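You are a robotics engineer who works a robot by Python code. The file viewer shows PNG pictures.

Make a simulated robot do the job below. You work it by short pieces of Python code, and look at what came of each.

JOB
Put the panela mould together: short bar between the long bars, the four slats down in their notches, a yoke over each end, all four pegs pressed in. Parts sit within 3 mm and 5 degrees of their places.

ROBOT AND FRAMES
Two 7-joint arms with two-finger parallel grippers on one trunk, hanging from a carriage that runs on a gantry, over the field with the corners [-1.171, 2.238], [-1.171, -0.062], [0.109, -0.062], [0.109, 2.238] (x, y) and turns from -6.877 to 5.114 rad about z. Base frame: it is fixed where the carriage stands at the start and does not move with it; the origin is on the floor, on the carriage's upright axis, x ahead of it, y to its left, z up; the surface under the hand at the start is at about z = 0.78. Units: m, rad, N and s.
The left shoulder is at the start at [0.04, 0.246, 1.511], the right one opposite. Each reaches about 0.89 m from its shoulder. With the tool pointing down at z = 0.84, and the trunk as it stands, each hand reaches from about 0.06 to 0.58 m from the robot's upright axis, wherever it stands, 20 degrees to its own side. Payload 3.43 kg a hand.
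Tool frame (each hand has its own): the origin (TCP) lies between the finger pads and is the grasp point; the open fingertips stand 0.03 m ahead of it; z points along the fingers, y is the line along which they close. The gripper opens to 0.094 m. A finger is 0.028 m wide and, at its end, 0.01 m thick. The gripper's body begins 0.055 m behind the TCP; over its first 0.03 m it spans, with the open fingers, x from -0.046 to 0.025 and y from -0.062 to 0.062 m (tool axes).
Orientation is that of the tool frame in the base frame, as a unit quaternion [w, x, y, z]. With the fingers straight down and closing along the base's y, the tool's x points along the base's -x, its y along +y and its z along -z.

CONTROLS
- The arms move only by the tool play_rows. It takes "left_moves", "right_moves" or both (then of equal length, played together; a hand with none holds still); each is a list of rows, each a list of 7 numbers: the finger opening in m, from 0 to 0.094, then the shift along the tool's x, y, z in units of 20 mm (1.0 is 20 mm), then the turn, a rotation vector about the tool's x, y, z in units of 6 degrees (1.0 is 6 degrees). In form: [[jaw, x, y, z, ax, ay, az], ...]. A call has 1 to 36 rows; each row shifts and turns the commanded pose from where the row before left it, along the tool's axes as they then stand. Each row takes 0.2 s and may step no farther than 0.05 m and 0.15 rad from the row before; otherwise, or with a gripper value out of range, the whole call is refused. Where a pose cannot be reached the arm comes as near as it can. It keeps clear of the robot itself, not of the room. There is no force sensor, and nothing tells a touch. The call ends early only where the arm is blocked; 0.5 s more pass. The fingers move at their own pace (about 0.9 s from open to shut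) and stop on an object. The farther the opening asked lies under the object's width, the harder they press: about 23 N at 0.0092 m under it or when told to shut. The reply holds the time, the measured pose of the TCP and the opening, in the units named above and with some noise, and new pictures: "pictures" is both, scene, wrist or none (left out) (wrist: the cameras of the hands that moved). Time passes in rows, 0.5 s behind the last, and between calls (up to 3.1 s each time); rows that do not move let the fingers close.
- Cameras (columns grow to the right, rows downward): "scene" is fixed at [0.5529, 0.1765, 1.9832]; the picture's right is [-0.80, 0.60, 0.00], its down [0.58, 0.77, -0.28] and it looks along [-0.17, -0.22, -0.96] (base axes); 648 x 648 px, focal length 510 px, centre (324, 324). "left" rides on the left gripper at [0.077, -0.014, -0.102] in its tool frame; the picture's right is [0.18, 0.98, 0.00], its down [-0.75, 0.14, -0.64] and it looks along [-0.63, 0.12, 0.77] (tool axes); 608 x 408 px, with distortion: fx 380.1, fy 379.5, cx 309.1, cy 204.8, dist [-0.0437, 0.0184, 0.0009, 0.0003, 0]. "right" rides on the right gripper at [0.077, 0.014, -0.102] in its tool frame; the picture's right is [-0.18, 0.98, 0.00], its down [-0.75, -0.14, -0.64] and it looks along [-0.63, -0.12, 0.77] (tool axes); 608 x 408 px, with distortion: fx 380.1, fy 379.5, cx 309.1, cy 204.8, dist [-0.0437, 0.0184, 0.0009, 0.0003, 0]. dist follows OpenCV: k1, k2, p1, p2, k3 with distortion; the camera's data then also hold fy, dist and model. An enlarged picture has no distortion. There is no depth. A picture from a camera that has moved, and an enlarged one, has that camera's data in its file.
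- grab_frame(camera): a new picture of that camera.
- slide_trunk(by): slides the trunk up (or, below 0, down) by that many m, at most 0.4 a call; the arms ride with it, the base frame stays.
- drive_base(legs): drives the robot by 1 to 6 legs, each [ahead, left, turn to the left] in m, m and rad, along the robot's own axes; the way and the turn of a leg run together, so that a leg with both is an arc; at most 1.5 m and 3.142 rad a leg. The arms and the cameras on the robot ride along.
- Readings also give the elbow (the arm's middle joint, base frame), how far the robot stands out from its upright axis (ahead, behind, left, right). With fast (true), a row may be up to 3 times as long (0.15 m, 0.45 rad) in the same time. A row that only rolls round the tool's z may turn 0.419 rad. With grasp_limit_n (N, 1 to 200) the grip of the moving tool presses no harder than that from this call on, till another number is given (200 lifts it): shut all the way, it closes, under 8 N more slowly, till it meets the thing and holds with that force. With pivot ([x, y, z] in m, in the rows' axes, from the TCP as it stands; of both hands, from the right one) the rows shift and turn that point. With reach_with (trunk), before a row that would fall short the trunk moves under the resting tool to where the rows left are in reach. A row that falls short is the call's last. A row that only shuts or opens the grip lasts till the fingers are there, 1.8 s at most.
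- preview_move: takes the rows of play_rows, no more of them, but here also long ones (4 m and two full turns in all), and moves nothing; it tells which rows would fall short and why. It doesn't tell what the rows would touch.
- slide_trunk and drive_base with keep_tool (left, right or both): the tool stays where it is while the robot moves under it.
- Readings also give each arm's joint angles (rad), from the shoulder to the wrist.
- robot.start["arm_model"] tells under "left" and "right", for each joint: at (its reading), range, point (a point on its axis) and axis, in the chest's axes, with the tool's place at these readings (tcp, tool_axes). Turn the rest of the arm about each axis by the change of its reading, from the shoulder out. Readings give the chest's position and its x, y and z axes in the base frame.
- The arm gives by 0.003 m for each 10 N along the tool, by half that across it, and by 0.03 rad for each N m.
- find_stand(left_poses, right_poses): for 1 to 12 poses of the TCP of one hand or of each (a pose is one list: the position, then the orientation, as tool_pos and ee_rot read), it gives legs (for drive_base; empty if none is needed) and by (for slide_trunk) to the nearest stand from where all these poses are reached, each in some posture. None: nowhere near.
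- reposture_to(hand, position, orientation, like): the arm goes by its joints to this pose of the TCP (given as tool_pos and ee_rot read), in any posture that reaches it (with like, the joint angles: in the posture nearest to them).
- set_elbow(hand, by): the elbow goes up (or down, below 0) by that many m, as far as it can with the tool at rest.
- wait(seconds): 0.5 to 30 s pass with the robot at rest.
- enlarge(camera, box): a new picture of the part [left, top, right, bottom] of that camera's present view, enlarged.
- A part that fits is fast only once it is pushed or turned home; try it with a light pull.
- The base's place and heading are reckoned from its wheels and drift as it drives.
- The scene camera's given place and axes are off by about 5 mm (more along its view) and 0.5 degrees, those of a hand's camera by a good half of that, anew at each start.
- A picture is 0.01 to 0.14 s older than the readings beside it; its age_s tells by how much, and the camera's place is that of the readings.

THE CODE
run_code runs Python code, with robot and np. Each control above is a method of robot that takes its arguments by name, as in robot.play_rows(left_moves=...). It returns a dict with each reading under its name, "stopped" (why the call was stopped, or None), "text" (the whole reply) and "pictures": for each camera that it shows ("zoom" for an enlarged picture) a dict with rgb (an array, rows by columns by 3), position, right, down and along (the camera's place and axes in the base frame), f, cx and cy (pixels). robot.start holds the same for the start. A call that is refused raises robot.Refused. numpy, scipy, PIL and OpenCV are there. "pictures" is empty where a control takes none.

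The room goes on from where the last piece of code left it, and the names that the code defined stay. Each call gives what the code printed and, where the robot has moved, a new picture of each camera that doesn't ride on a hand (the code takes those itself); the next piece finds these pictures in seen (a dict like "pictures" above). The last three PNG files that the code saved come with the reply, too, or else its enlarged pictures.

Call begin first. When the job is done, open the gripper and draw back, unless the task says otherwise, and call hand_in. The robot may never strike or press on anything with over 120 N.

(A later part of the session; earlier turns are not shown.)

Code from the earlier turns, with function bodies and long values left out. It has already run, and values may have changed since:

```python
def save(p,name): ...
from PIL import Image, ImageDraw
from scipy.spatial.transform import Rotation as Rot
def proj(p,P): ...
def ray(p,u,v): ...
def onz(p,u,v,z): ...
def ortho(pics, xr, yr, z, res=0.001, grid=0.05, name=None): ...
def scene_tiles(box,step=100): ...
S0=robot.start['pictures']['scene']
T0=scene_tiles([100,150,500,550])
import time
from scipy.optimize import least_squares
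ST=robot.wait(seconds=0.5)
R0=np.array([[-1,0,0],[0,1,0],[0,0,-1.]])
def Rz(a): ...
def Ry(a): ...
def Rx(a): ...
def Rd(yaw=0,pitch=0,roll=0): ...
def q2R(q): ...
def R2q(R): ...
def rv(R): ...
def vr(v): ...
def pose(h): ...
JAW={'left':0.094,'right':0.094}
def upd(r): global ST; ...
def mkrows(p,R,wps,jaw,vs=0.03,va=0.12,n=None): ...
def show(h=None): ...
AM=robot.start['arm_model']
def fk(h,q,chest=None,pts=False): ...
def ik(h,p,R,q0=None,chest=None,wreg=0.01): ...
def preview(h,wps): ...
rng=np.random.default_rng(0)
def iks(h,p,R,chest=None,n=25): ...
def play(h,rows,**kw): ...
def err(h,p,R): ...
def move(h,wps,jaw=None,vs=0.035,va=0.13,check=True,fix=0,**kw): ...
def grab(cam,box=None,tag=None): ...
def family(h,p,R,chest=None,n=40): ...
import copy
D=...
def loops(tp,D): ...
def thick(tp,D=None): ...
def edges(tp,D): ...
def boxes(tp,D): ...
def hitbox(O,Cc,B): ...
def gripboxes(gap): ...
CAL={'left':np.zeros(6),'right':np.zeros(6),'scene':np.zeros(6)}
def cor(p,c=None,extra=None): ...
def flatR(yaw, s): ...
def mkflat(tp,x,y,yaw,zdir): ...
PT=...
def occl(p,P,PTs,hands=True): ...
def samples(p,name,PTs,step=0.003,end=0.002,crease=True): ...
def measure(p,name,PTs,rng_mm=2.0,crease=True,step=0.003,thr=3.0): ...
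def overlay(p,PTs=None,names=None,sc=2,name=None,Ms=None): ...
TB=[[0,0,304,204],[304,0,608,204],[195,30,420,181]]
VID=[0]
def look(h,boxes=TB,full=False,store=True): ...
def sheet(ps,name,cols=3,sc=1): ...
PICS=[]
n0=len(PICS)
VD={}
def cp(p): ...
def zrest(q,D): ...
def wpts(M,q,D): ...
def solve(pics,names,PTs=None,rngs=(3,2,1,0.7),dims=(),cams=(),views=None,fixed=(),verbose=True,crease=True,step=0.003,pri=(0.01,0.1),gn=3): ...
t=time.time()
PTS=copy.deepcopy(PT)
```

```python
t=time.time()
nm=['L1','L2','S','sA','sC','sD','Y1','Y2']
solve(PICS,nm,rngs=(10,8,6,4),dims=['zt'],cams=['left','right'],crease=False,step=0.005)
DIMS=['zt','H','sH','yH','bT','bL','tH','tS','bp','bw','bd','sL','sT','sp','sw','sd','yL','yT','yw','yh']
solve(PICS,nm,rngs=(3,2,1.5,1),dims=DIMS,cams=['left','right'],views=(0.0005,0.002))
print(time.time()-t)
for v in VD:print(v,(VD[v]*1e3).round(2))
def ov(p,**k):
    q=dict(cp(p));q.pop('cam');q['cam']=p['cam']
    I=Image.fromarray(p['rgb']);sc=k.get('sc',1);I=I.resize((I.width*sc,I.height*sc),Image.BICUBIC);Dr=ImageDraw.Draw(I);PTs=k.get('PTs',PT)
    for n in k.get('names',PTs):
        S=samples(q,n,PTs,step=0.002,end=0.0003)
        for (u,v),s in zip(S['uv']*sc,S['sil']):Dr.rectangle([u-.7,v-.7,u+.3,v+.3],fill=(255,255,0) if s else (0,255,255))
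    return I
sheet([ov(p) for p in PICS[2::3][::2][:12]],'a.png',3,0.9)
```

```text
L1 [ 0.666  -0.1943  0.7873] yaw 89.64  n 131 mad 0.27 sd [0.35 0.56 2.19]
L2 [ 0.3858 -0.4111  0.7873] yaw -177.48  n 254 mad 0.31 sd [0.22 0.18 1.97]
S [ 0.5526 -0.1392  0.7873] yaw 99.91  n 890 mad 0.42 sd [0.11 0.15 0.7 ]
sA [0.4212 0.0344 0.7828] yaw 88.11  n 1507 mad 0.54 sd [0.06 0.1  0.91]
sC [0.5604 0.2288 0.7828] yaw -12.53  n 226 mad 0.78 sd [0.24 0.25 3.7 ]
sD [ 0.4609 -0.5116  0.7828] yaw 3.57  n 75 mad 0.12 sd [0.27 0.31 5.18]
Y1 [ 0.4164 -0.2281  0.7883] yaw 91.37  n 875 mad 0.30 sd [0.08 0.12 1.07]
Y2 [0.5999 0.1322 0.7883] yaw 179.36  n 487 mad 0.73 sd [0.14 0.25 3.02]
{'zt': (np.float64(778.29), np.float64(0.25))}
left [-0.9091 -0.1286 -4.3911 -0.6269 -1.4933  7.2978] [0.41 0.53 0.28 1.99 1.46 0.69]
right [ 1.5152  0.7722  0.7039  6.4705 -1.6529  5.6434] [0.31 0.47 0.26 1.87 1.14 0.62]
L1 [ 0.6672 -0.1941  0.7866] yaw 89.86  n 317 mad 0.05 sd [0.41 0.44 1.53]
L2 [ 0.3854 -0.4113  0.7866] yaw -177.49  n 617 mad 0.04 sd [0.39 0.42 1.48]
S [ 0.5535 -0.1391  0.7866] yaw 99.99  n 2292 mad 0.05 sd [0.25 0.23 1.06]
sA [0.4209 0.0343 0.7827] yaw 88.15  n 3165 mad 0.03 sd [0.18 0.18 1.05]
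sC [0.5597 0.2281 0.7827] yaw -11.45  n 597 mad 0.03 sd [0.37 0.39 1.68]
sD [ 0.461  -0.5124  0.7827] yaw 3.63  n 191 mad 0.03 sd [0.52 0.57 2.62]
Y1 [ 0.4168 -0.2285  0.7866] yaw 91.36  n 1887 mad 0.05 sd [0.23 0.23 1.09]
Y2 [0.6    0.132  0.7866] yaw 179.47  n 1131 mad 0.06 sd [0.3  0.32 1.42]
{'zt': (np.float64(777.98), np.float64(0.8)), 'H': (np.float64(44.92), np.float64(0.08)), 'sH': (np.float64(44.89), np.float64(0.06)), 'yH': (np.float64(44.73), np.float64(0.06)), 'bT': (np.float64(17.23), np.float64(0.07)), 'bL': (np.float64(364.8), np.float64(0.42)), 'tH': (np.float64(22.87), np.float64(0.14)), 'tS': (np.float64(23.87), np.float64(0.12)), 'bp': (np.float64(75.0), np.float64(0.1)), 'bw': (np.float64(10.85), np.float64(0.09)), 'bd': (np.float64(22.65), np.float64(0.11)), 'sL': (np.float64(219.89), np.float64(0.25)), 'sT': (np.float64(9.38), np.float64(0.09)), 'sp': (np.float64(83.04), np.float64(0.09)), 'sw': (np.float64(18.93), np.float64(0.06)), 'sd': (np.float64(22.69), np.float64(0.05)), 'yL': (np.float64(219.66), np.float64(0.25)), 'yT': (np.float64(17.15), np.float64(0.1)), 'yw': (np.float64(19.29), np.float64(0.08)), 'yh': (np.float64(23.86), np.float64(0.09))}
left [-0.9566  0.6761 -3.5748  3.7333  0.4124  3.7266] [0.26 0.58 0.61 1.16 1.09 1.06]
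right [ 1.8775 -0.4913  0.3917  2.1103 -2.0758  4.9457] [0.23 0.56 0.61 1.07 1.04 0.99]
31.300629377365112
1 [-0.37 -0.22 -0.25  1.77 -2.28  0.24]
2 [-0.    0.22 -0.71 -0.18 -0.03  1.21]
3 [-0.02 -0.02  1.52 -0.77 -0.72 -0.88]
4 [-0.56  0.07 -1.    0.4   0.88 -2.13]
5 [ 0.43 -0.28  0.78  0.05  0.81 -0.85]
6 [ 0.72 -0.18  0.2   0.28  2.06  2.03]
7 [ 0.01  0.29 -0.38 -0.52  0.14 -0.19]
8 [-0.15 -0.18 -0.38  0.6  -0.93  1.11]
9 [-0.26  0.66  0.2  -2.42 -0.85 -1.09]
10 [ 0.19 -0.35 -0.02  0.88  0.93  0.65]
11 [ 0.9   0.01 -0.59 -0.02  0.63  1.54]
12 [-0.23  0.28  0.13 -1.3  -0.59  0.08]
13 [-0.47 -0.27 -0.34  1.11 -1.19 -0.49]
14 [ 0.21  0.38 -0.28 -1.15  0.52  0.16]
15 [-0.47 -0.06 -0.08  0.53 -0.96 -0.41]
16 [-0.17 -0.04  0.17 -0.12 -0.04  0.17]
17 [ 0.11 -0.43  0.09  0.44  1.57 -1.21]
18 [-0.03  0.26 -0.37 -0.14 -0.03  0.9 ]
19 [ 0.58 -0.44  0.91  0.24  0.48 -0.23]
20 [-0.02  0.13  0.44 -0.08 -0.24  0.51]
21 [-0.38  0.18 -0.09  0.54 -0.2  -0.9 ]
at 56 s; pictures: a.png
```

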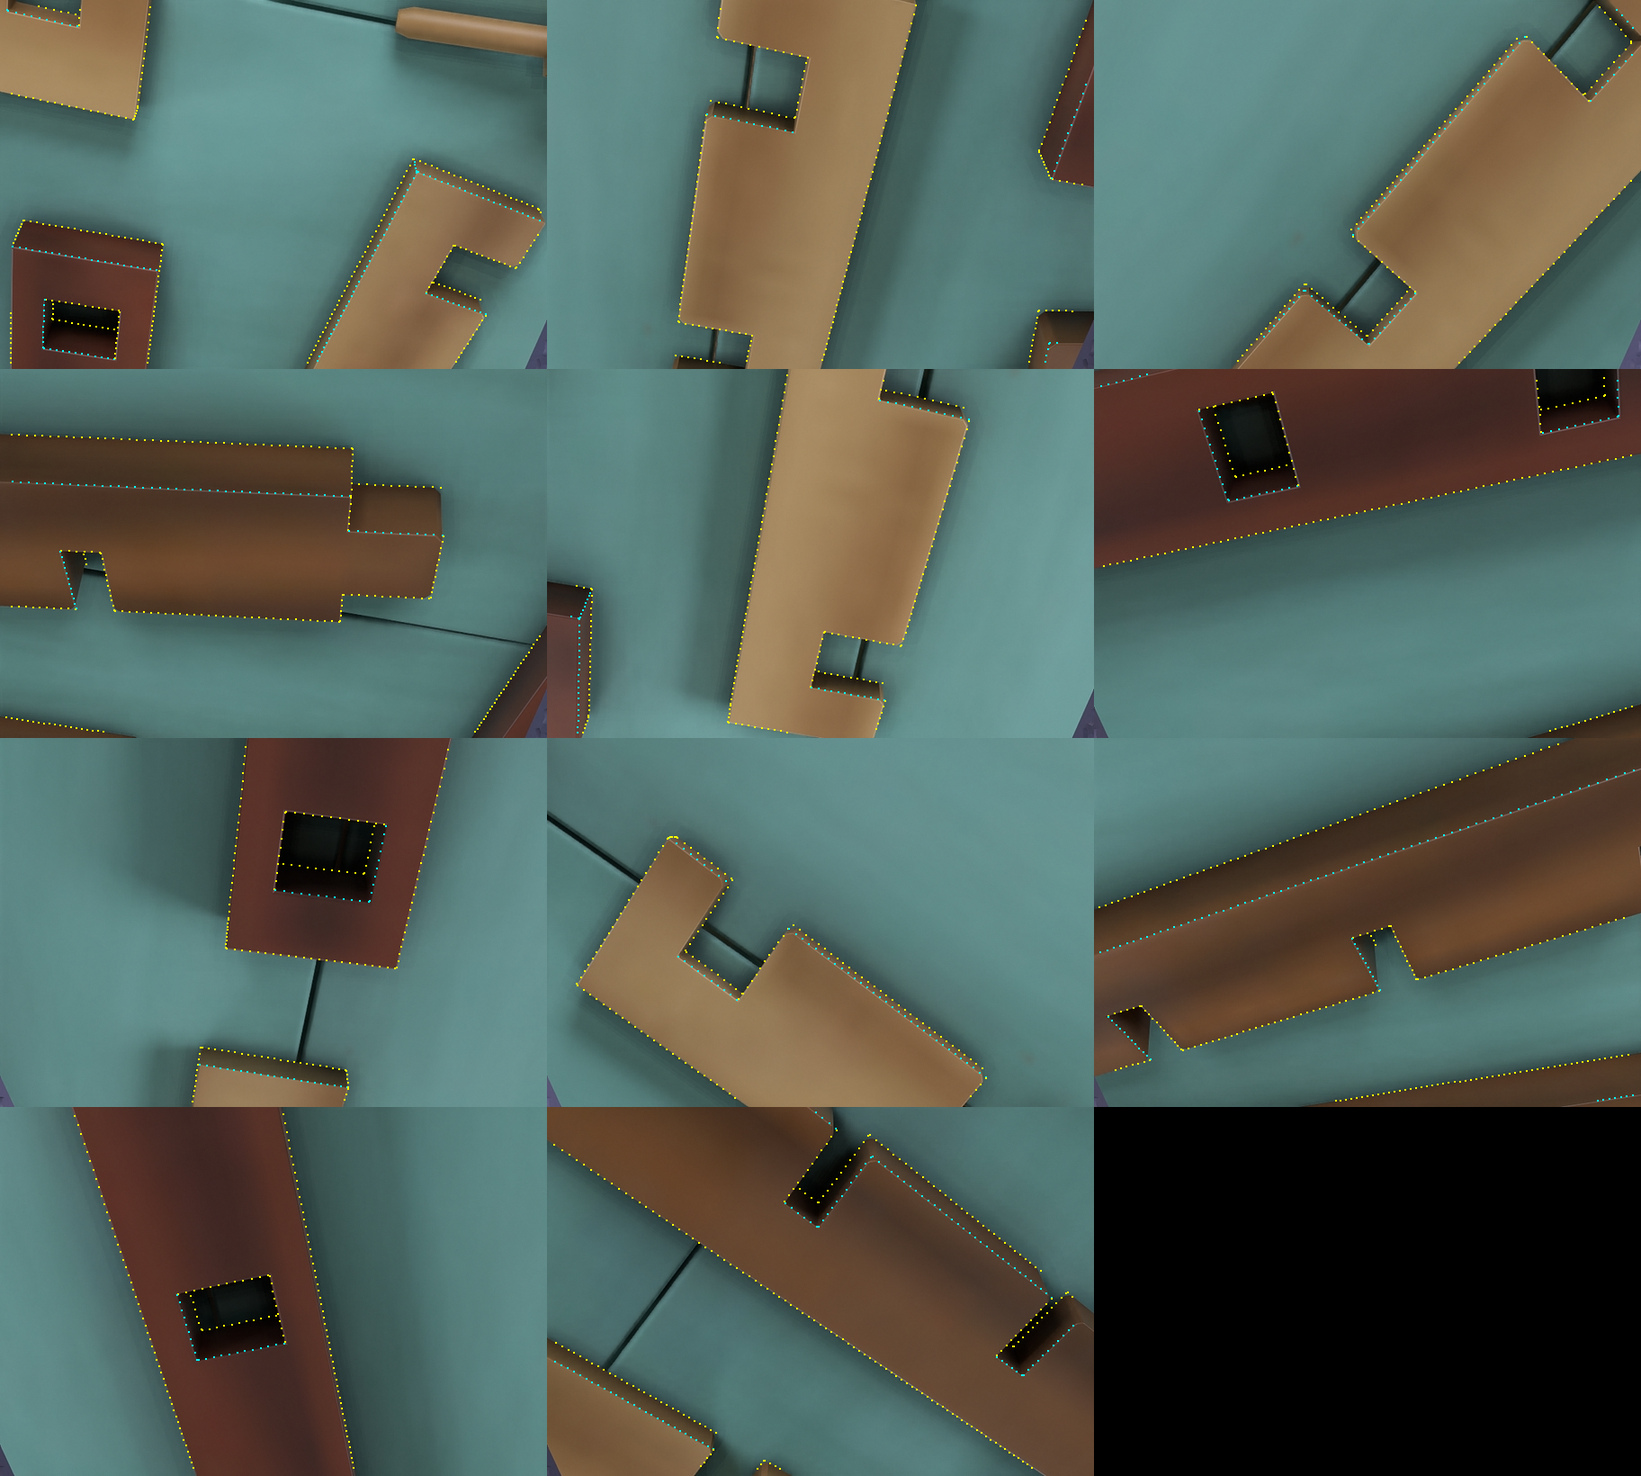

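```python
# scene camera: initial guess from correspondences, then edges
def f(c):
    q=cor(S0,c);return np.r_[np.concatenate([proj(q,PT[n]['p'])-proj(S0,PTS[n]['p']) for n in nm]),c/np.r_[[0.006]*3,[0.012]*3]*0.2]
CAL['scene']=least_squares(f,np.zeros(6)).x;print(CAL['scene'])
u=proj(S0,PTS['sB']['p']);PT['sB']['p']=onz(cor(S0),u[0],u[1],PT['sB']['p'][2])
solve(T0,list(PT),rngs=(3,2),cams=['scene'],fixed=nm)
solve(T0+PICS,list(PT),rngs=(1.5,1,1),dims=DIMS+['tL'],cams=['left','right','scene'],views=(0.0005,0.002))
h='right';p0,R0_=pose(h)
for row in [[0,0,0,0,0,0],[0,0,0,0,0,0],[0.025,0,0,0,0,0],[0.025,0,0,0,0,0],[-0.025,0,0,0,0,0],[0,0.025,0,0,0,0],[0,-0.025,0,0,0,0],[0,0,-0.025,0,0,0],[0,0,0.025,0,0,0],[0,0,0,0,0,0.02],[0,0,0,0,0,0.02],[0,0,0,0,0,-0.04],[0,0,0,0,0.04,0],[0,0,0,0,-0.04,0]]:
    play(h,[[0.094]+row]);p,R=pose(h);print(row,(R0_.T@(p-p0)*1e3).round(2),(rv(R0_.T@R)*1e3).round(1))
```

```text
[-0.0026 -0.0038  0.0043  0.0078 -0.0108 -0.0052]
L1 [ 0.6672 -0.1941  0.7866] yaw 89.86  n 471 mad 0.14 sd 
L2 [ 0.3854 -0.4113  0.7866] yaw -177.49  n 616 mad 0.06 sd 
S [ 0.5535 -0.1391  0.7866] yaw 99.99  n 418 mad 0.09 sd 
sA [0.4209 0.0343 0.7827] yaw 88.15  n 234 mad 0.10 sd 
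sB [0.2569 0.2276 0.7827] yaw 19.18  n 268 mad 0.37 sd [0.16 0.13 1.63]
sC [0.5597 0.2281 0.7827] yaw -11.45  n 225 mad 0.09 sd 
sD [ 0.461  -0.5124  0.7827] yaw 3.63  n 349 mad 0.08 sd 
Y1 [ 0.4168 -0.2285  0.7866] yaw 91.36  n 339 mad 0.09 sd 
Y2 [0.6    0.132  0.7866] yaw 179.47  n 308 mad 0.07 sd 
scene [-4.7055 -3.2438  4.3441  8.4122 -9.0874 -5.8054] [0.82 0.71 0.21 0.55 0.65 0.2 ]
L1 [ 0.6673 -0.1939  0.7868] yaw 89.86  n 791 mad 0.06 sd [0.33 0.32 1.  ]
L2 [ 0.3853 -0.4114  0.7868] yaw -177.48  n 1234 mad 0.05 sd [0.37 0.39 1.08]
S [ 0.5535 -0.1391  0.7868] yaw 99.98  n 2710 mad 0.06 sd [0.22 0.22 0.96]
sA [0.4209 0.0343 0.7829] yaw 88.15  n 3398 mad 0.03 sd [0.17 0.17 0.99]
sB [0.257  0.2273 0.7829] yaw 19.44  n 298 mad 0.05 sd [0.37 0.36 1.34]
sC [0.5597 0.2282 0.7829] yaw -11.40  n 821 mad 0.04 sd [0.34 0.35 1.19]
sD [ 0.4609 -0.5125  0.7829] yaw 3.63  n 541 mad 0.04 sd [0.47 0.51 1.43]
Y1 [ 0.4169 -0.2284  0.7868] yaw 91.36  n 2227 mad 0.05 sd [0.22 0.22 1.03]
Y2 [0.6    0.132  0.7868] yaw 179.48  n 1438 mad 0.06 sd [0.29 0.3  1.09]
{'zt': (np.float64(778.18), np.float64(0.79)), 'H': (np.float64(44.89), np.float64(0.06)), 'sH': (np.float64(44.87), np.float64(0.06)), 'yH': (np.float64(44.75), np.float64(0.06)), 'bT': (np.float64(17.25), np.float64(0.06)), 'bL': (np.float64(364.82), np.float64(0.38)), 'tH': (np.float64(22.92), np.float64(0.1)), 'tS': (np.float64(23.88), np.float64(0.11)), 'bp': (np.float64(75.0), np.float64(0.09)), 'bw': (np.float64(10.84), np.float64(0.08)), 'bd': (np.float64(22.64), np.float64(0.09)), 'sL': (np.float64(219.85), np.float64(0.23)), 'sT': (np.float64(9.4), np.float64(0.08)), 'sp': (np.float64(83.02), np.float64(0.09)), 'sw': (np.float64(18.93), np.float64(0.05)), 'sd': (np.float64(22.68), np.float64(0.05)), 'yL': (np.float64(219.68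), np.float64(0.23)), 'yT': (np.float64(17.13), np.float64(0.09)), 'yw': (np.float64(19.27), np.float64(0.08)), 'yh': (np.float64(23.88), np.float64(0.08)), 'tL': (np.float64(47.97), np.float64(0.19))}
left [-0.9908  0.7951 -3.7325  3.6827  0.6117  3.6353] [0.25 0.57 0.6  1.13 1.04 1.  ]
right [ 1.9275 -0.4177  0.2279  1.8566 -2.3169  5.0231] [0.22 0.55 0.6  1.   1.01 0.96]
scene [-5.1363 -3.2723  3.8258  8.4481 -8.7332 -5.9617] [1.26 1.1  1.22 0.87 1.03 0.93]
[0, 0, 0, 0, 0, 0] [-0.41 -0.18  0.1 ] [-1.9  0.7  6.3]
[0, 0, 0, 0, 0, 0] [-0.42 -0.04  0.1 ] [-1.9  0.7  6.3]
[0.025, 0, 0, 0, 0, 0] [-0.56 -0.05  0.  ] [-1.9  0.7  6.3]
[0.025, 0, 0, 0, 0, 0] [ 0.51 -0.17 -0.  ] [-1.9  0.7  6.3]
[-0.025, 0, 0, 0, 0, 0] [-0.58  0.09  0.  ] [-1.9  0.7  6.3]
[0, 0.025, 0, 0, 0, 0] [1.07 1.59 0.39] [-1.9  0.7  6.3]
[0, -0.025, 0, 0, 0, 0] [-0.64  0.02  0.9 ] [-1.9  0.7  6.3]
[0, 0, -0.025, 0, 0, 0] [-0.57  0.09  0.9 ] [-1.9  0.7  6.3]
[0, 0, 0.025, 0, 0, 0] [-0.43  0.11  1.  ] [-1.9  0.7  6.3]
[0, 0, 0, 0, 0, 0.02] [-0.37  0.18  1.  ] [-1.9  0.7  6.3]
[0, 0, 0, 0, 0, 0.02] [-0.43  0.11  1.  ] [-1.9  0.7  6.3]
[0, 0, 0, 0, 0, -0.04] [-0.51  0.17  1.  ] [-1.9  0.7  6.3]
[0, 0, 0, 0, 0.04, 0] [-0.51  0.17  1.  ] [-1.9  0.7  6.3]
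[0, 0, 0, 0, -0.04, 0] [-0.51  0.17  1.  ] [-1.9  0.7  6.3]
at 61 s; pictures: scene
```

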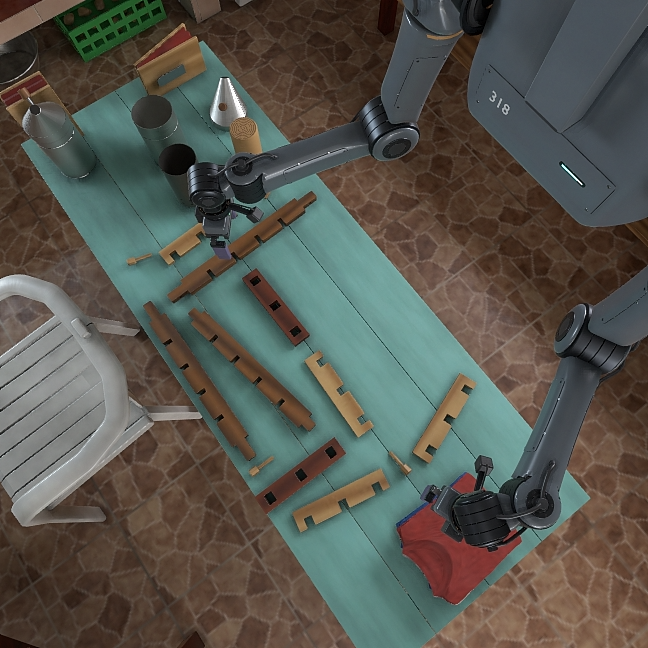

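```python
h='right';p0,R0_=pose(h);c=np.zeros(6)
for row in [[0,0,-0.02,0,0,0.02]]*8+[[0,0,0.02,0,0,-0.02]]*8+[[0.02,0,0,0,0.02,0]]*8+[[-0.02,0,0,0,-0.02,0]]*8:
    play(h,[[0.094]+row]);p,R=pose(h);c+=np.array(row)*np.r_[[20]*3,[104.7]*3];print(c.round(1),(R0_.T@(p-p0)*1e3).round(2),(rv(R0_.T@R)*1e3).round(1),ST['clock'],ST['chest position'])
```

```text
[ 0.   0.  -0.4  0.   0.   2.1] [0. 0. 0.] [0. 0. 0.] 61.7 [-0.0007, 0.0001, 1.5104]
[ 0.   0.  -0.8  0.   0.   4.2] [ 1.08  0.66 -0.81] [0. 0. 0.] 62.2 [-0.0007, 0.0001, 1.5104]
[ 0.   0.  -1.2  0.   0.   6.3] [ 1.15  0.59 -0.61] [0. 0. 0.] 62.5 [-0.0007, 0.0001, 1.5104]
[ 0.   0.  -1.6  0.   0.   8.4] [-0.55 -0.33 -2.6 ] [ 1.2 -2.6  8.2] 63.0 [-0.0007, 0.0001, 1.5104]
[ 0.   0.  -2.   0.   0.  10.5] [-0.35 -0.24 -2.4 ] [ 1.2 -2.6  8.2] 63.3 [-0.0007, 0.0001, 1.5104]
[ 0.   0.  -2.4  0.   0.  12.6] [-0.27 -0.31 -2.3 ] [ 1.2 -2.6  6.3] 63.6 [-0.0007, 0.0001, 1.5104]
[ 0.   0.  -2.8  0.   0.  14.7] [ 0.26  0.94 -4.5 ] [ 1.2 -2.6  6.3] 64.1 [-0.0007, 0.0001, 1.5104]
[ 0.   0.  -3.2  0.   0.  16.8] [ 0.42  0.67 -4.3 ] [-0.7 -1.9 15.2] 64.5 [-0.0007, 0.0001, 1.5104]
[ 0.   0.  -2.8  0.   0.  14.7] [ 0.41  0.81 -4.3 ] [ 2.6  1.2 19. ] 64.8 [-0.0007, 0.0001, 1.5104]
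[ 0.   0.  -2.4  0.   0.  12.6] [ 0.45  1.17 -4.3 ] [ 1.9 -0.7 10.8] 65.1 [-0.0007, 0.0001, 1.5104]
[ 0.   0.  -2.   0.   0.  10.5] [ 0.26  0.94 -3.  ] [ 1.9 -0.7  8.2] 65.5 [-0.0007, 0.0001, 1.5104]
[ 0.   0.  -1.6  0.   0.   8.4] [ 0.11  1.07 -3.2 ] [ 1.9 -0.7  8.9] 65.8 [-0.0007, 0.0001, 1.5104]
[ 0.   0.  -1.2  0.   0.   6.3] [-0.03  1.06 -2.6 ] [ 1.9 -0.7  8.9] 66.4 [-0.0007, 0.0001, 1.5104]
[ 0.   0.  -0.8  0.   0.   4.2] [ 0.1   1.21 -2.5 ] [ 1.9 -0.7 -0. ] 66.7 [-0.0007, 0.0001, 1.5104]
[ 0.   0.  -0.4  0.   0.   2.1] [ 0.32  1.3  -0.4 ] [ 1.9 -0.7 -0. ] 67.1 [-0.0007, 0.0001, 1.5104]
[ 0.  0. -0.  0.  0.  0.] [ 0.16  1.43 -0.6 ] [ 1.9 -0.7 -0. ] 67.4 [-0.0007, 0.0001, 1.5104]
[ 0.4  0.  -0.   0.   2.1  0. ] [ 0.16  1.43 -0.6 ] [ 1.9 -0.7 -0. ] 67.7 [-0.0007, 0.0001, 1.5104]
[ 0.8  0.  -0.   0.   4.2  0. ] [ 1.09  0.52 -0.01] [ 1.9 -0.7 -0. ] 68.2 [-0.0007, 0.0001, 1.5104]
[ 1.2  0.  -0.   0.   6.3  0. ] [1.38 0.54 0.19] [2.1 5.6 1.9] 68.5 [-0.0008, 0.0001, 1.5104]
[ 1.6  0.  -0.   0.   8.4  0. ] [0.95 0.5  0.1 ] [2.1 5.6 1.9] 68.8 [-0.0007, 0.0001, 1.5104]
[ 2.   0.  -0.   0.  10.5  0. ] [ 1.61  1.13 -0.91] [ 2.1  5.6 -0. ] 69.3 [-0.0008, 0.0001, 1.5104]
[ 2.4  0.  -0.   0.  12.6  0. ] [ 1.45  1.26 -0.91] [2.1 5.6 1.9] 69.5 [-0.0007, 0.0001, 1.5104]
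[ 2.8  0.  -0.   0.  14.7  0. ] [ 2.17  1.17 -0.91] [ 1.8 16.4  1.9] 69.9 [-0.0007, 0.0001, 1.5104]
[ 3.2  0.  -0.   0.  16.8  0. ] [ 2.23  1.25 -0.91] [ 1.7 16.4 -0. ] 70.1 [-0.0007, 0.0001, 1.5104]
[ 2.8  0.  -0.   0.  14.7  0. ] [ 4.13  1.48 -1.32] [ 1.7 16.4 -0. ] 70.4 [-0.0007, 0.0001, 1.5104]
[ 2.4  0.  -0.   0.  12.6  0. ] [ 4.13  1.48 -1.32] [ 1.7 16.4 -0. ] 70.7 [-0.0007, 0.0001, 1.5104]
[ 2.   0.  -0.   0.  10.5  0. ] [ 3.58  1.29 -1.22] [ 0.9  8.2 -0. ] 71.3 [-0.0008, 0.0001, 1.5104]
[ 1.6  0.  -0.   0.   8.4  0. ] [ 1.15  0.73 -0.01] [ 0.9  8.2 -0. ] 71.8 [-0.0006, 0.0001, 1.5104]
[ 1.2  0.  -0.   0.   6.3  0. ] [1.16 0.59 0.09] [ 0.9  8.2 -0. ] 72.0 [-0.0007, 0.0001, 1.5104]
[ 0.8  0.  -0.   0.   4.2  0. ] [ 1.16  0.59 -0.01] [ 0.9  8.2 -0. ] 72.3 [-0.0007, 0.0001, 1.5104]
[ 0.4  0.  -0.   0.   2.1  0. ] [0.07 1.78 0.3 ] [0. 0. 0.] 73.0 [-0.0008, 0.0001, 1.5104]
[ 0.  0. -0.  0.  0.  0.] [-0.09  1.91  0.1 ] [0. 0. 0.] 73.2 [-0.0007, 0.0001, 1.5104]
at 73 s; pictures: scene
```

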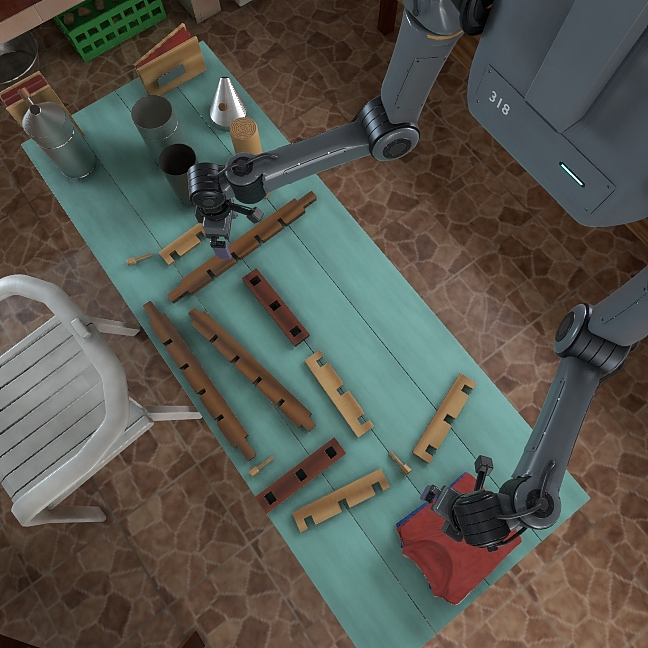

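```python
CMD={h:pose(h) for h in('left','right')}
HOLD={'left':None,'right':None}
def applyrows(h,rows):
    p,R=CMD[h]
    for r in rows:
        p=p+R@np.array(r[1:4])*0.02;R=R@vr(np.radians(np.array(r[4:])*6))
    CMD[h]=(p,R)
def track():
    for h in HOLD:
        if HOLD[h]:
            n,pr,Rr=HOLD[h];p,R=pose(h);PT[n]['p']=p+R@pr;PT[n]['R']=R@Rr;PT[n]['mode']='free'
def attach(h,n):
    p,R=pose(h);HOLD[h]=(n,R.T@(PT[n]['p']-p),R.T@PT[n]['R'])
def sync(h,a=1.0):
    p,R=pose(h);pc,Rc=CMD[h];CMD[h]=(pc+a*(p-pc),Rc@vr(a*rv(Rc.T@R)))
class Stop(Exception):pass
def play(h,rows,**kw):
    for i in range(0,len(rows),36):
        r=upd(robot.play_rows(**{h+'_moves':rows[i:i+36]},**kw));applyrows(h,rows[i:i+36]);track()
        if r.get('stopped') or 'short' in r['text'] or 'block' in r['text']:
            sync(h);raise Stop(r['text'])
    return r
def move(h,wps,jaw=None,vs=0.03,va=0.12,check=True,a=0.15,quiet=False,**kw):
    if isinstance(wps,tuple):wps=[wps]
    if jaw is not None:JAW[h]=jaw
    p,R=CMD[h];rows=mkrows(p,R,wps,JAW[h],vs,va)
    if check:
        t=robot.preview_move(**{h+'_moves':rows if len(rows)<=36 else mkrows(p,R,wps,JAW[h],0.12,0.4)})['text']
        if 'every row is in reach' not in t:raise RuntimeError(t)
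    r=play(h,rows,**kw)
    e=err(h,*CMD[h])
    if (e[0]>0.003 or e[1]>0.02):
        if not quiet:print('!! move err',h,(pose(h)[0]-CMD[h][0])*1e3,e[1])
    elif a:sync(h,a)
    return r
def perr(h,p,R):
    a,b=pose(h);return (a-np.array(p))*1e3,rv(b@R.T)*1e3
def grip(h,jaw,n=1,**kw):
    JAW[h]=jaw;r=play(h,[[jaw,0,0,0,0,0,0]]*n,**kw);return ST[h+'_finger_gap']
def trunk(by,keep=None):
    z0=ST['chest position'][2];old={h:pose(h)[0] for h in CMD}
    r=upd(robot.slide_trunk(by=float(by),**({'keep_tool':keep} if keep else {})))
    for h in CMD:sync(h)
    track();print('trunk',ST['chest position'],r['text'].split('clock')[0])
def repost(h,p,R,like=None):
    r=upd(robot.reposture_to(hand=h,position=[float(x) for x in p],orientation=R2q(R),**({'like':[float(x) for x in like]} if like is not None else {})));sync(h);track();return r
def frame(x,z):
    x=np.array(x,float);z=np.array(z,float);z/=np.linalg.norm(z);x=x-z*(x@z);x/=np.linalg.norm(x);return np.array([x,np.cross(z,x),z]).T
def graspA(n,l,xdir,clear=0.003):
    q=PT[n];X=q['R'][:,0];X=X*np.sign(X[:2]@np.array(xdir))
    p=q['p']+l*X;p[2]=D['zt']+clear+0.03;return p,frame(X,[0,0,-1])
def graspB(n,l,xdir,depth=0.03):
    q=PT[n];X=q['R'][:,0];X=X*np.sign(X@np.array(xdir));Z=q['R'][:,2]
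    return q['p']+l*X+Z*(0.0225-depth+0.03),frame(X,-Z)
def toolfor(h,p,R):
    n,pr,Rr=HOLD[h];Rt=R@Rr.T;return np.array(p)-Rt@pr,Rt
def up(P,dz):return (np.array(P[0])+[0,0,dz],P[1])
def back(P,d):return (np.array(P[0])-P[1][:,2]*d,P[1])
def chk(h,Ps,cz=None,q0=None):
    q=np.array(ST[h+'_joint angles'] if q0 is None else q0);lo,hi=np.array(AM[h]['range']).T;c=None if cz is None else [0,0,cz]
    for p,R in Ps:
        q,e1,e2=ik(h,np.array(p),R,q,c);print(h,np.round(p,3),q.round(2),'err %.4f %.3f'%(e1,e2),'margin %.2f'%np.min(np.r_[q-lo,hi-q]),'elb',fk(h,q,c,True)[2][3].round(2))
s=np.sqrt(.5)
for z in[0.93,1.0]:
    chk('right',[([0.40,-0.016,z],frame([-1,0,0],[0,s,-s]))])
    chk('left',[([0.45,0.016,z],frame([-1,0,0],[0,-s,-s])),([0.45,0.016,z],frame([1,0,0],[0,-s,-s]))])
chk('left',[([0.3,-0.1,0.9],Rd(0)),([0.167,-0.08,0.83],Rd(-90)),([0.167,-0.08,0.83],Rd(0)),([0.167,-0.08,0.83],Rd(90)),([0.333,-0.08,0.83],Rd(-90))])
chk('right',[([0.385,-0.41,0.811],Rd(0)),([0.553,-0.139,0.811],Rd(-80))])
chk('right',[([0.667,-0.19,0.811],Rd(-90))],1.3)
```

```text
right [ 0.4   -0.016  0.93 ] [ 0.14 -0.37  0.53  1.16 -1.24 -1.25  0.72] err 0.0001 0.000 margin 0.03 elb [ 0.11 -0.14  1.2 ]
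left [0.45  0.016 0.93 ] [ 0.27 -0.37  0.59  1.01 -1.02 -1.29  0.51] err 0.0000 0.000 margin 0.03 elb [0.15 0.14 1.21]
left [0.45  0.016 0.93 ] [ 1.2  -0.37  2.51  0.98  1.09 -0.31  0.62] err 0.0001 0.000 margin 0.03 elb [0.33 0.14 1.37]
right [ 0.4   -0.016  1.   ] [ 0.15 -0.37 -0.03  1.41  1.44 -1.98 -1.38] err 0.0186 0.106 margin 0.03 elb [ 0.12 -0.12  1.2 ]
left [0.45  0.016 1.   ] [ 0.28 -0.02 -0.02  1.19 -1.44 -0.79  1.42] err 0.0001 0.001 margin 0.03 elb [0.16 0.24 1.19]
left [0.45  0.016 1.   ] [ 0.57 -0.37  0.88  0.73 -0.45 -1.62  2.97] err 0.0638 0.273 margin 0.03 elb [0.23 0.15 1.25]
left [ 0.3 -0.1  0.9] [ 0.13 -0.1  -0.92  1.24 -0.27 -1.4   1.18] err 0.0000 0.000 margin 0.30 elb [0.1  0.19 1.18]
left [ 0.167 -0.08   0.83 ] [ 0.28  0.03 -1.47  1.19 -0.67 -1.1   0.51] err 0.0000 0.000 margin 0.43 elb [0.14 0.23 1.19]
left [ 0.167 -0.08   0.83 ] [-0.01  0.03 -1.2   1.26 -0.   -1.23  1.2 ] err 0.0000 0.000 margin 0.43 elb [0.05 0.23 1.17]
left [ 0.167 -0.08   0.83 ] [-0.23 -0.17 -0.95  1.19  0.67 -1.1   1.89] err 0.0000 0.000 margin 0.23 elb [-0.02  0.16  1.19]
left [ 0.333 -0.08   0.83 ] [ 0.53 -0.15 -1.32  0.73 -0.77 -0.85  0.35] err 0.0000 0.000 margin 0.26 elb [0.21 0.17 1.23]
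right [ 0.385 -0.41   0.811] [ 0.07  0.12  0.35  1.04 -0.22 -1.14 -0.16] err 0.0000 0.000 margin 0.53 elb [ 0.09 -0.3   1.18]
right [ 0.553 -0.139  0.811] [ 0.68 -0.13 -0.15  0.18  0.01 -0.81  1.59] err 0.0202 0.064 margin 0.14 elb [ 0.28 -0.2   1.27]
right [ 0.667 -0.19   0.811] [ 0.94 -0.12  0.01  0.36  0.3  -1.29  1.36] err 0.0002 0.001 margin 0.28 elb [ 0.33 -0.21  1.13]
at 73 s; pictures: none, as the robot has not moved
```

```python
def bfk(h,Q,c):
    m=AM[h];N=len(Q);R=np.tile(np.eye(3),(N,1,1));t=np.zeros((N,3));P=[];A=[]
    for i in range(7):
        pt=np.array(m['point'][i]);ax=np.array(m['axis'][i]);ax=ax/np.linalg.norm(ax)
        P.append(R@pt+t+c);A.append(R@ax)
        Ri=Rot.from_rotvec(ax[None]*(Q[:,i:i+1]-m['at'][i])).as_matrix();t=t+np.einsum('nij,nj->ni',R,pt-Ri@pt);R=R@Ri
    return R@np.array(m['tcp'])+t+c,R@np.array(m['tool_axes']).T,np.stack(P,1),np.stack(A,1)
def biks(h,p,R,cz=None,n=60,branch=None):
    c=np.array([-0.001,0,cz or ST['chest position'][2]]);lo,hi=np.array(AM[h]['range']).T;Q=rng.uniform(lo,hi,(n,7));mid=(lo+hi)/2
    Q[:n//2]=np.array([0.2,0.1,-0.3,1.3,0,-1,0])+rng.normal(0,1,(n//2,7))*[.3,.2,.6,.3,.7,.5,1.5]
    for it in range(50):
        Q=np.clip(Q,lo+0.02,hi-0.02);a,b,P,A=bfk(h,Q,c)
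        e=np.c_[(np.array(p)-a)*3,Rot.from_matrix(R@b.transpose(0,2,1)).as_rotvec()]
        J=np.concatenate([np.cross(A,a[:,None]-P)*3,A],2).transpose(0,2,1)
        Jp=J.transpose(0,2,1)@np.linalg.inv(J@J.transpose(0,2,1)+1e-3*np.eye(6))
        g=0.15*(np.exp(-(Q-lo)/0.2)-np.exp(-(hi-Q)/0.2))*(it<42)
        d=np.einsum('nij,nj->ni',Jp,e-np.einsum('nij,nj->ni',J,g))+g
        Q=Q+d*np.minimum(1,0.4/np.abs(d).max(1,keepdims=True).clip(1e-9))
    Q=np.clip(Q,lo+0.02,hi-0.02);a,b,P,A=bfk(h,Q,c);ok=(np.linalg.norm(a-p,axis=1)<1e-3)&(Rot.from_matrix(R@b.transpose(0,2,1)).magnitude()<5e-3)
    if branch=='D':ok&=np.abs(Q[:,2])<1.4
    mg=np.minimum(Q-lo,hi-Q).min(1);o=[i for i in np.argsort(-mg) if ok[i]]
    return [(round(float(mg[i]),2),Q[i].round(2),P[i,3].round(2)) for i in o]
for cz in[1.5,1.4]:
 for ph in [0,25,45]:
  for xy in[(0.42,-0.04),(0.48,-0.04)]:
    z=[np.cos(np.radians(ph)),np.sin(np.radians(ph)),0]
    for xs in(-1,):
        o=biks('right',[*xy,0.94],frame([0,xs,0],z),cz,40,'D');print(cz,ph,xy,xs,o[:1])
 for xy in[(0.42,0.03),(0.48,0.03)]:print(cz,'B',xy,biks('left',[*xy,0.965],Rd(-70),cz,40,'D')[:1])
```

```text
1.5 0 (0.42, -0.04) -1 [(0.34, array([-0.01, -0.06, -0.99,  0.86,  1.12,  0.38, -1.01]), array([ 0.05, -0.2 ,  1.16]))]
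1.5 0 (0.48, -0.04) -1 [(0.27, array([ 0.15, -0.13, -1.01,  0.63,  1.11,  0.32, -0.88]), array([ 0.11, -0.18,  1.17]))]
1.5 25 (0.42, -0.04) -1 [(0.66, array([ 0.04,  0.26, -1.13,  1.11,  0.78,  0.42, -1.  ]), array([ 0.07, -0.31,  1.17]))]
1.5 25 (0.48, -0.04) -1 [(0.61, array([ 0.22,  0.21, -1.26,  0.92,  0.85,  0.35, -0.82]), array([ 0.12, -0.29,  1.17]))]
1.5 45 (0.42, -0.04) -1 [(0.82, array([ 0.22,  0.42, -1.34,  1.11,  0.63,  0.53, -0.86]), array([ 0.12, -0.36,  1.19]))]
1.5 45 (0.48, -0.04) -1 [(0.73, array([ 0.25,  0.33, -1.13,  0.98,  0.39,  0.62, -0.96]), array([ 0.13, -0.33,  1.18]))]
1.5 B (0.42, 0.03) [(0.34, array([ 0.12, -0.06, -0.53,  1.49,  0.09, -1.62, -0.77]), array([0.11, 0.21, 1.17]))]
1.5 B (0.48, 0.03) [(0.31, array([ 0.41, -0.09, -0.36,  1.12, -0.99, -1.5 ,  0.13]), array([0.2, 0.2, 1.2]))]
1.4 0 (0.42, -0.04) -1 [(0.48, array([-0.18,  0.08, -0.89,  1.48,  0.92,  0.24, -1.42]), array([-0.  , -0.25,  1.06]))]
1.4 0 (0.48, -0.04) -1 [(0.49, array([ 0.  ,  0.08, -0.96,  1.35,  0.97,  0.13, -1.3 ]), array([ 0.06, -0.25,  1.06]))]
1.4 25 (0.42, -0.04) -1 [(0.82, array([-0.08,  0.42, -1.  ,  1.62,  0.61,  0.2 , -1.24]), array([ 0.03, -0.36,  1.08]))]
1.4 25 (0.48, -0.04) -1 [(0.8, array([ 0.11,  0.4 , -1.08,  1.49,  0.64,  0.14, -1.11]), array([ 0.09, -0.35,  1.08]))]
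1.4 45 (0.42, -0.04) -1 [(0.9, array([ 0.08,  0.6 , -1.07,  1.61,  0.35,  0.32, -1.09]), array([ 0.08, -0.41,  1.11]))]
1.4 45 (0.48, -0.04) -1 [(0.91, array([ 0.39,  0.59, -1.39,  1.45,  0.55,  0.27, -0.83]), array([ 0.16, -0.41,  1.13]))]
1.4 B (0.42, 0.03) [(0.12, array([ 0.14, -0.09, -0.5 ,  1.73, -0.03, -1.89, -0.68]), array([0.11, 0.2 , 1.07]))]
1.4 B (0.48, 0.03) [(0.16, array([ 0.29, -0.12, -0.47,  1.53,  0.09, -1.84, -0.83]), array([0.16, 0.19, 1.09]))]
at 73 s; pictures: none, as the robot has not moved
```

```python
def refit(n,pics,rngs=(3,2,1),**k):
    old=PT[n]['p'].copy();Ms=solve(pics,[n],rngs=rngs,**k);print('  shift mm',((PT[n]['p']-old)*1e3).round(2));return Ms
G=graspA('L2',0.022,(1,0));print(G)
move('right',[([0.42,-0.39,0.92],Rd(60)),([0.41,-0.40,0.90],Rd(150)),up(G,0.05)],jaw=0.064);show('right')
ps=look('right',store=False);refit('L2',ps)
sheet([ov(p) for p in ps],'a.png',3,0.9)
```

```text
(array([ 0.4073, -0.4104,  0.8112]), array([[ 0.999,  0.044,  0.   ],
       [ 0.044, -0.999,  0.   ],
       [ 0.   ,  0.   , -1.   ]]))
right [ 0.4062 -0.4112  0.8608] x [ 0.999  0.042 -0.004] z [-0.004 -0.    -1.   ] gap 0.0639 q [0.202, 0.572, -0.284, 1.042, -0.99, -0.824, -2.14] elb [0.1292, -0.422, 1.2323] chest z 1.5108
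L2 [ 0.386  -0.4115  0.7868] yaw -177.50  n 169 mad 0.02 sd [0.1  0.06 1.79]
  shift mm [ 0.76 -0.16  0.  ]
at 80 s; pictures: scene, a.png
```

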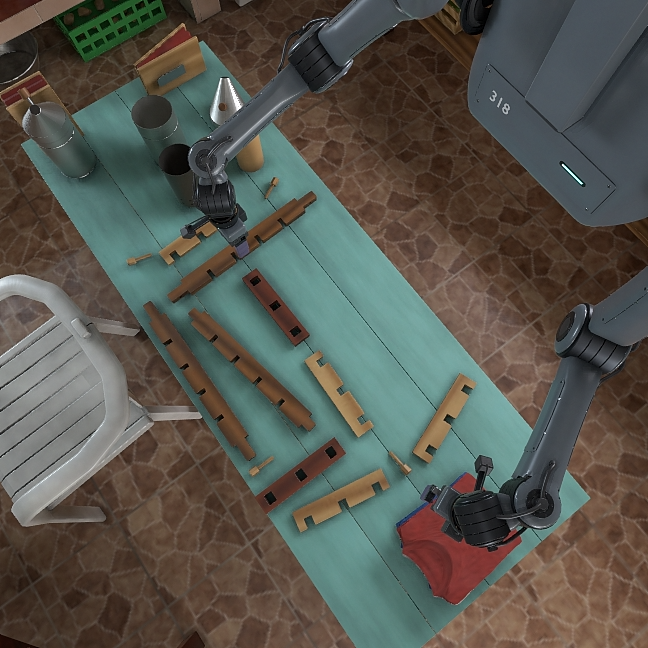

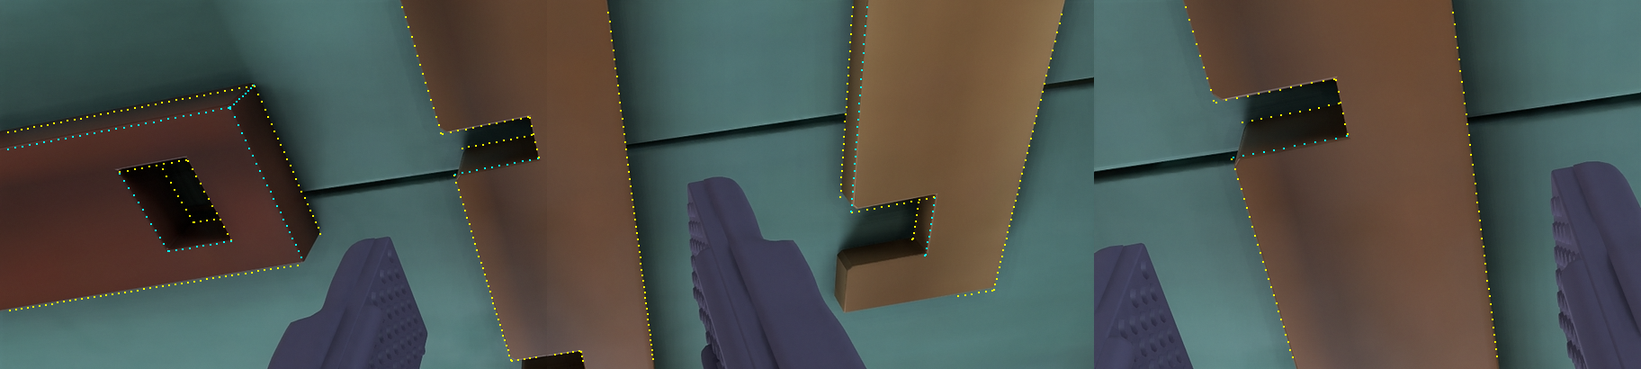

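```python
G=graspA('L2',0.022,(1,0))
move('right',up(G,0.015));move('right',G,vs=0.008);print(perr('right',*G))
p1=grab('right')
print(grip('right',0.03));print(perr('right',*G))
ps=look('right',store=False);refit('L2',ps);attach('right','L2');print(HOLD['right'])
move('right',up(G,0.05),vs=0.012);show('right')
ps2=look('right',store=False);refit('L2',ps2);attach('right','L2');print(HOLD['right'])
sheet([p1,ps[2],ov(ps2[2])],'a.png',3,0.9)
```

```text
(array([-0.6198,  0.3841,  0.7151]), array([-1.9552, -2.0426,  6.311 ]))
0.0447
(array([-1.0198, -0.0159,  0.8151]), array([-1.9118, -4.0419, -3.6839]))
L2 [ 0.3858 -0.4115  0.7868] yaw -177.71  n 86 mad 0.08 sd [0.14 0.32 5.73]
  shift mm [-0.27  0.07  0.  ]
('L2', array([-0.0214, -0.    ,  0.0251]), array([[-1.    ,  0.004 ,  0.    ],
       [-0.    ,  0.0021, -1.    ],
       [-0.004 , -1.    , -0.0021]]))
right [ 0.4063 -0.4116  0.8607] x [0.999 0.04  0.004] z [ 0.004 -0.002 -1.   ] gap 0.0445 q [0.194, 0.571, -0.276, 1.051, -0.979, -0.829, -2.149] elb [0.1241, -0.4226, 1.2299] chest z 1.511
L2 [ 0.3849 -0.4105  0.8366] yaw -177.35 tilt X 0.30 Y 89.67 n 85 mad 0.01 sd [ 0.27  0.54  0.86 35.05  9.37  6.89]
  shift mm [-0.19  1.98  1.08]
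('L2', array([-0.0215, -0.002 ,  0.024 ]), array([[-0.9999,  0.0091, -0.0062],
       [ 0.0062, -0.0003, -1.    ],
       [-0.0091, -1.    ,  0.0002]]))
at 84 s; pictures: scene, a.png
```

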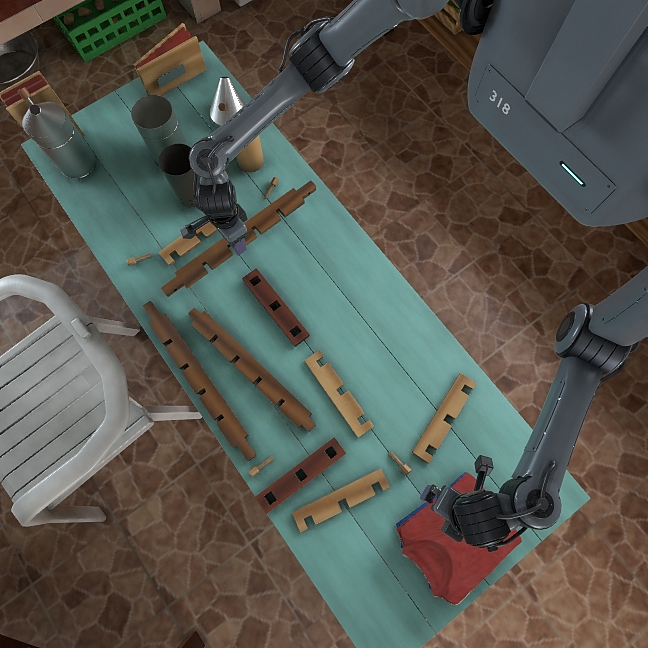

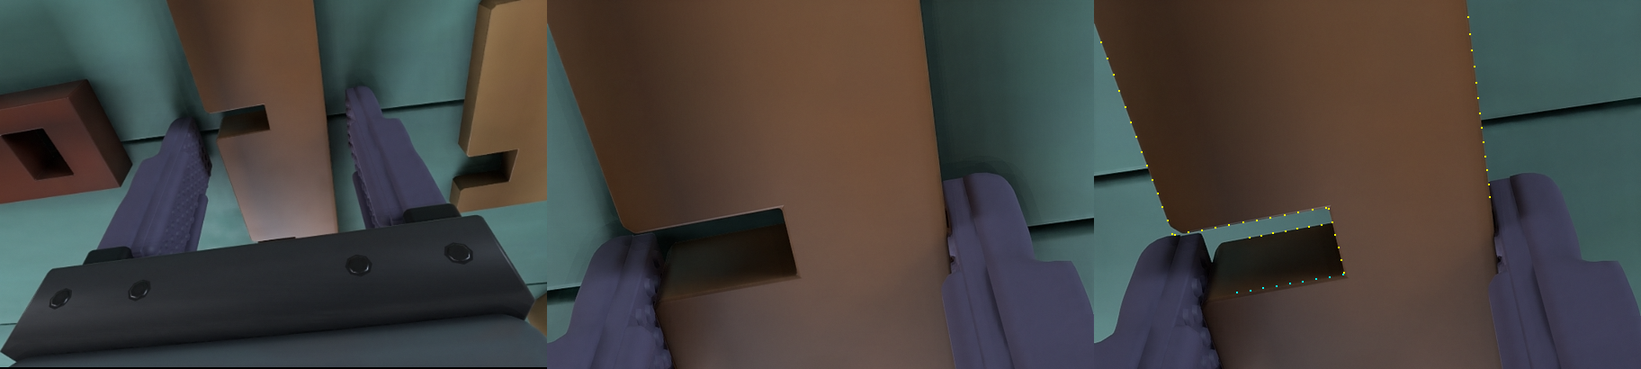

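```python
def camR(p):
    U,_,Vt=np.linalg.svd(np.array([p['right'],p['down'],p['along']]).T);return U@Vt
MNT={}
for h in('left','right'):
    A=[];B=[]
    for p in PICS:
        if p['cam']==h:
            Rt=q2R(p['st'][h+'_ee_rot']);A.append(Rt.T@(p['position']-np.array(p['st'][h+'_tool_pos'])));B.append(rv(Rt.T@camR(p)))
    A=np.array(A);B=np.array(B);print(np.median(A,0),np.median(B,0));print(((A-np.median(A,0))*1e3).round(1)[::3].T,((B-np.median(B,0))*1e3).round(1)[::3].T)
    print(((A-np.median(A,0))*1e3).round(1)[2::3].T)
    MNT[h]=(np.median(A,0),vr(np.median(B,0)))
def pictool(p):
    a,B=MNT[p['cam']];R=camR(p)@B.T;return p['position']-R@a,R
for p in ps+ps2:print(pictool(p)[0],p['st']['right_tool_pos'],p['age_s'])
for i in range(4):
    upd(robot.wait(seconds=0.5));print(ST['right_tool_pos'],ST['right_ee_rot'],ST['clock'])
```

```text
[ 0.0769 -0.0145 -0.1015] [-0.58   -0.4807  1.3251]
[[-1.5 -1.   1.2  0.3 -0.3 -0.9  0.6 -0.9  1.1  0.8]
 [ 0.9  0.2  1.   1.8 -0.2 -1.4  1.4 -0.3 -1.1 -1.1]
 [-0.1  0.2 -0.1  0.6 -1.4  1.2  0.1 -0.7  0.4 -0.8]] [[-3.2  0.7 -0.9  1.4 -0.7 -3.   2.6  3.7  0.9 -0.7]
 [ 1.  -0.1  0.1 -3.2  0.2 -2.1 -1.7  0.8  2.  -1. ]
 [-0.8 -1.2  0.2  1.2 -0.  -0.8  0.2 -0.3  0.   0.3]]
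[[-1.5 -1.   1.2  0.3 -0.3 -0.9  0.6 -0.9  1.1  0.8]
 [ 0.9  0.2  1.   1.8 -0.2 -1.4  1.4 -0.3 -1.1 -1.1]
 [-0.1  0.2 -0.1  0.6 -1.4  1.2  0.1 -0.7  0.4 -0.8]]
[ 0.0769  0.0149 -0.1011] [-0.506  -0.6091  1.6763]
[[-0.8  0.   0.4 -0.5 -0.  -0.1  1.3 -1.4  0.7  0.8  1.2]
 [-0.9  0.9  0.1 -0.5  0.   0.9 -0.5 -0.4  0.1 -0.1  1.7]
 [ 0.8  0.2  0.  -0.6 -0.8 -0.4 -0.6  0.  -1.2  0.3  0.7]] [[ 0.   1.1 -0.   1.9 -2.8  0.6 -0.5 -0.4  0.4  1.9 -1.4]
 [ 0.8  1.4 -0.9  1.5 -0.1  1.5  1.3 -0.5 -0.1  0.  -2.2]
 [-0.6  0.5 -0.1  0.5 -0.8 -0.4  1.7  0.   1.4 -1.8  2.2]]
[[-0.8  0.   0.4 -0.5 -0.  -0.1  1.3 -1.4  0.7  0.8  1.2]
 [-0.9  0.9  0.1 -0.5  0.   0.9 -0.5 -0.4  0.1 -0.1  1.7]
 [ 0.8  0.2  0.  -0.6 -0.8 -0.4 -0.6  0.  -1.2  0.3  0.7]]
[ 0.4076 -0.4106  0.811 ] [0.407, -0.4106, 0.812] 0.029
[ 0.4076 -0.4106  0.811 ] [0.407, -0.4106, 0.812] 0.029
[ 0.4076 -0.4106  0.811 ] [0.407, -0.4106, 0.812] 0.029
[ 0.4069 -0.4094  0.8611] [0.4063, -0.4116, 0.8607] 0.047
[ 0.4069 -0.4094  0.8611] [0.4063, -0.4116, 0.8607] 0.047
[ 0.4069 -0.4094  0.8611] [0.4063, -0.4116, 0.8607] 0.047
[0.4066, -0.4115, 0.8604] [0.001, 1.0, 0.02, 0.002] 84.6
[0.4066, -0.4114, 0.8603] [0.0, 1.0, 0.02, 0.002] 85.1
[0.4065, -0.4114, 0.8603] [0.0, 1.0, 0.02, 0.002] 85.6
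[0.4066, -0.4115, 0.8603] [0.001, 1.0, 0.02, 0.002] 86.1
at 86 s; pictures: scene
```

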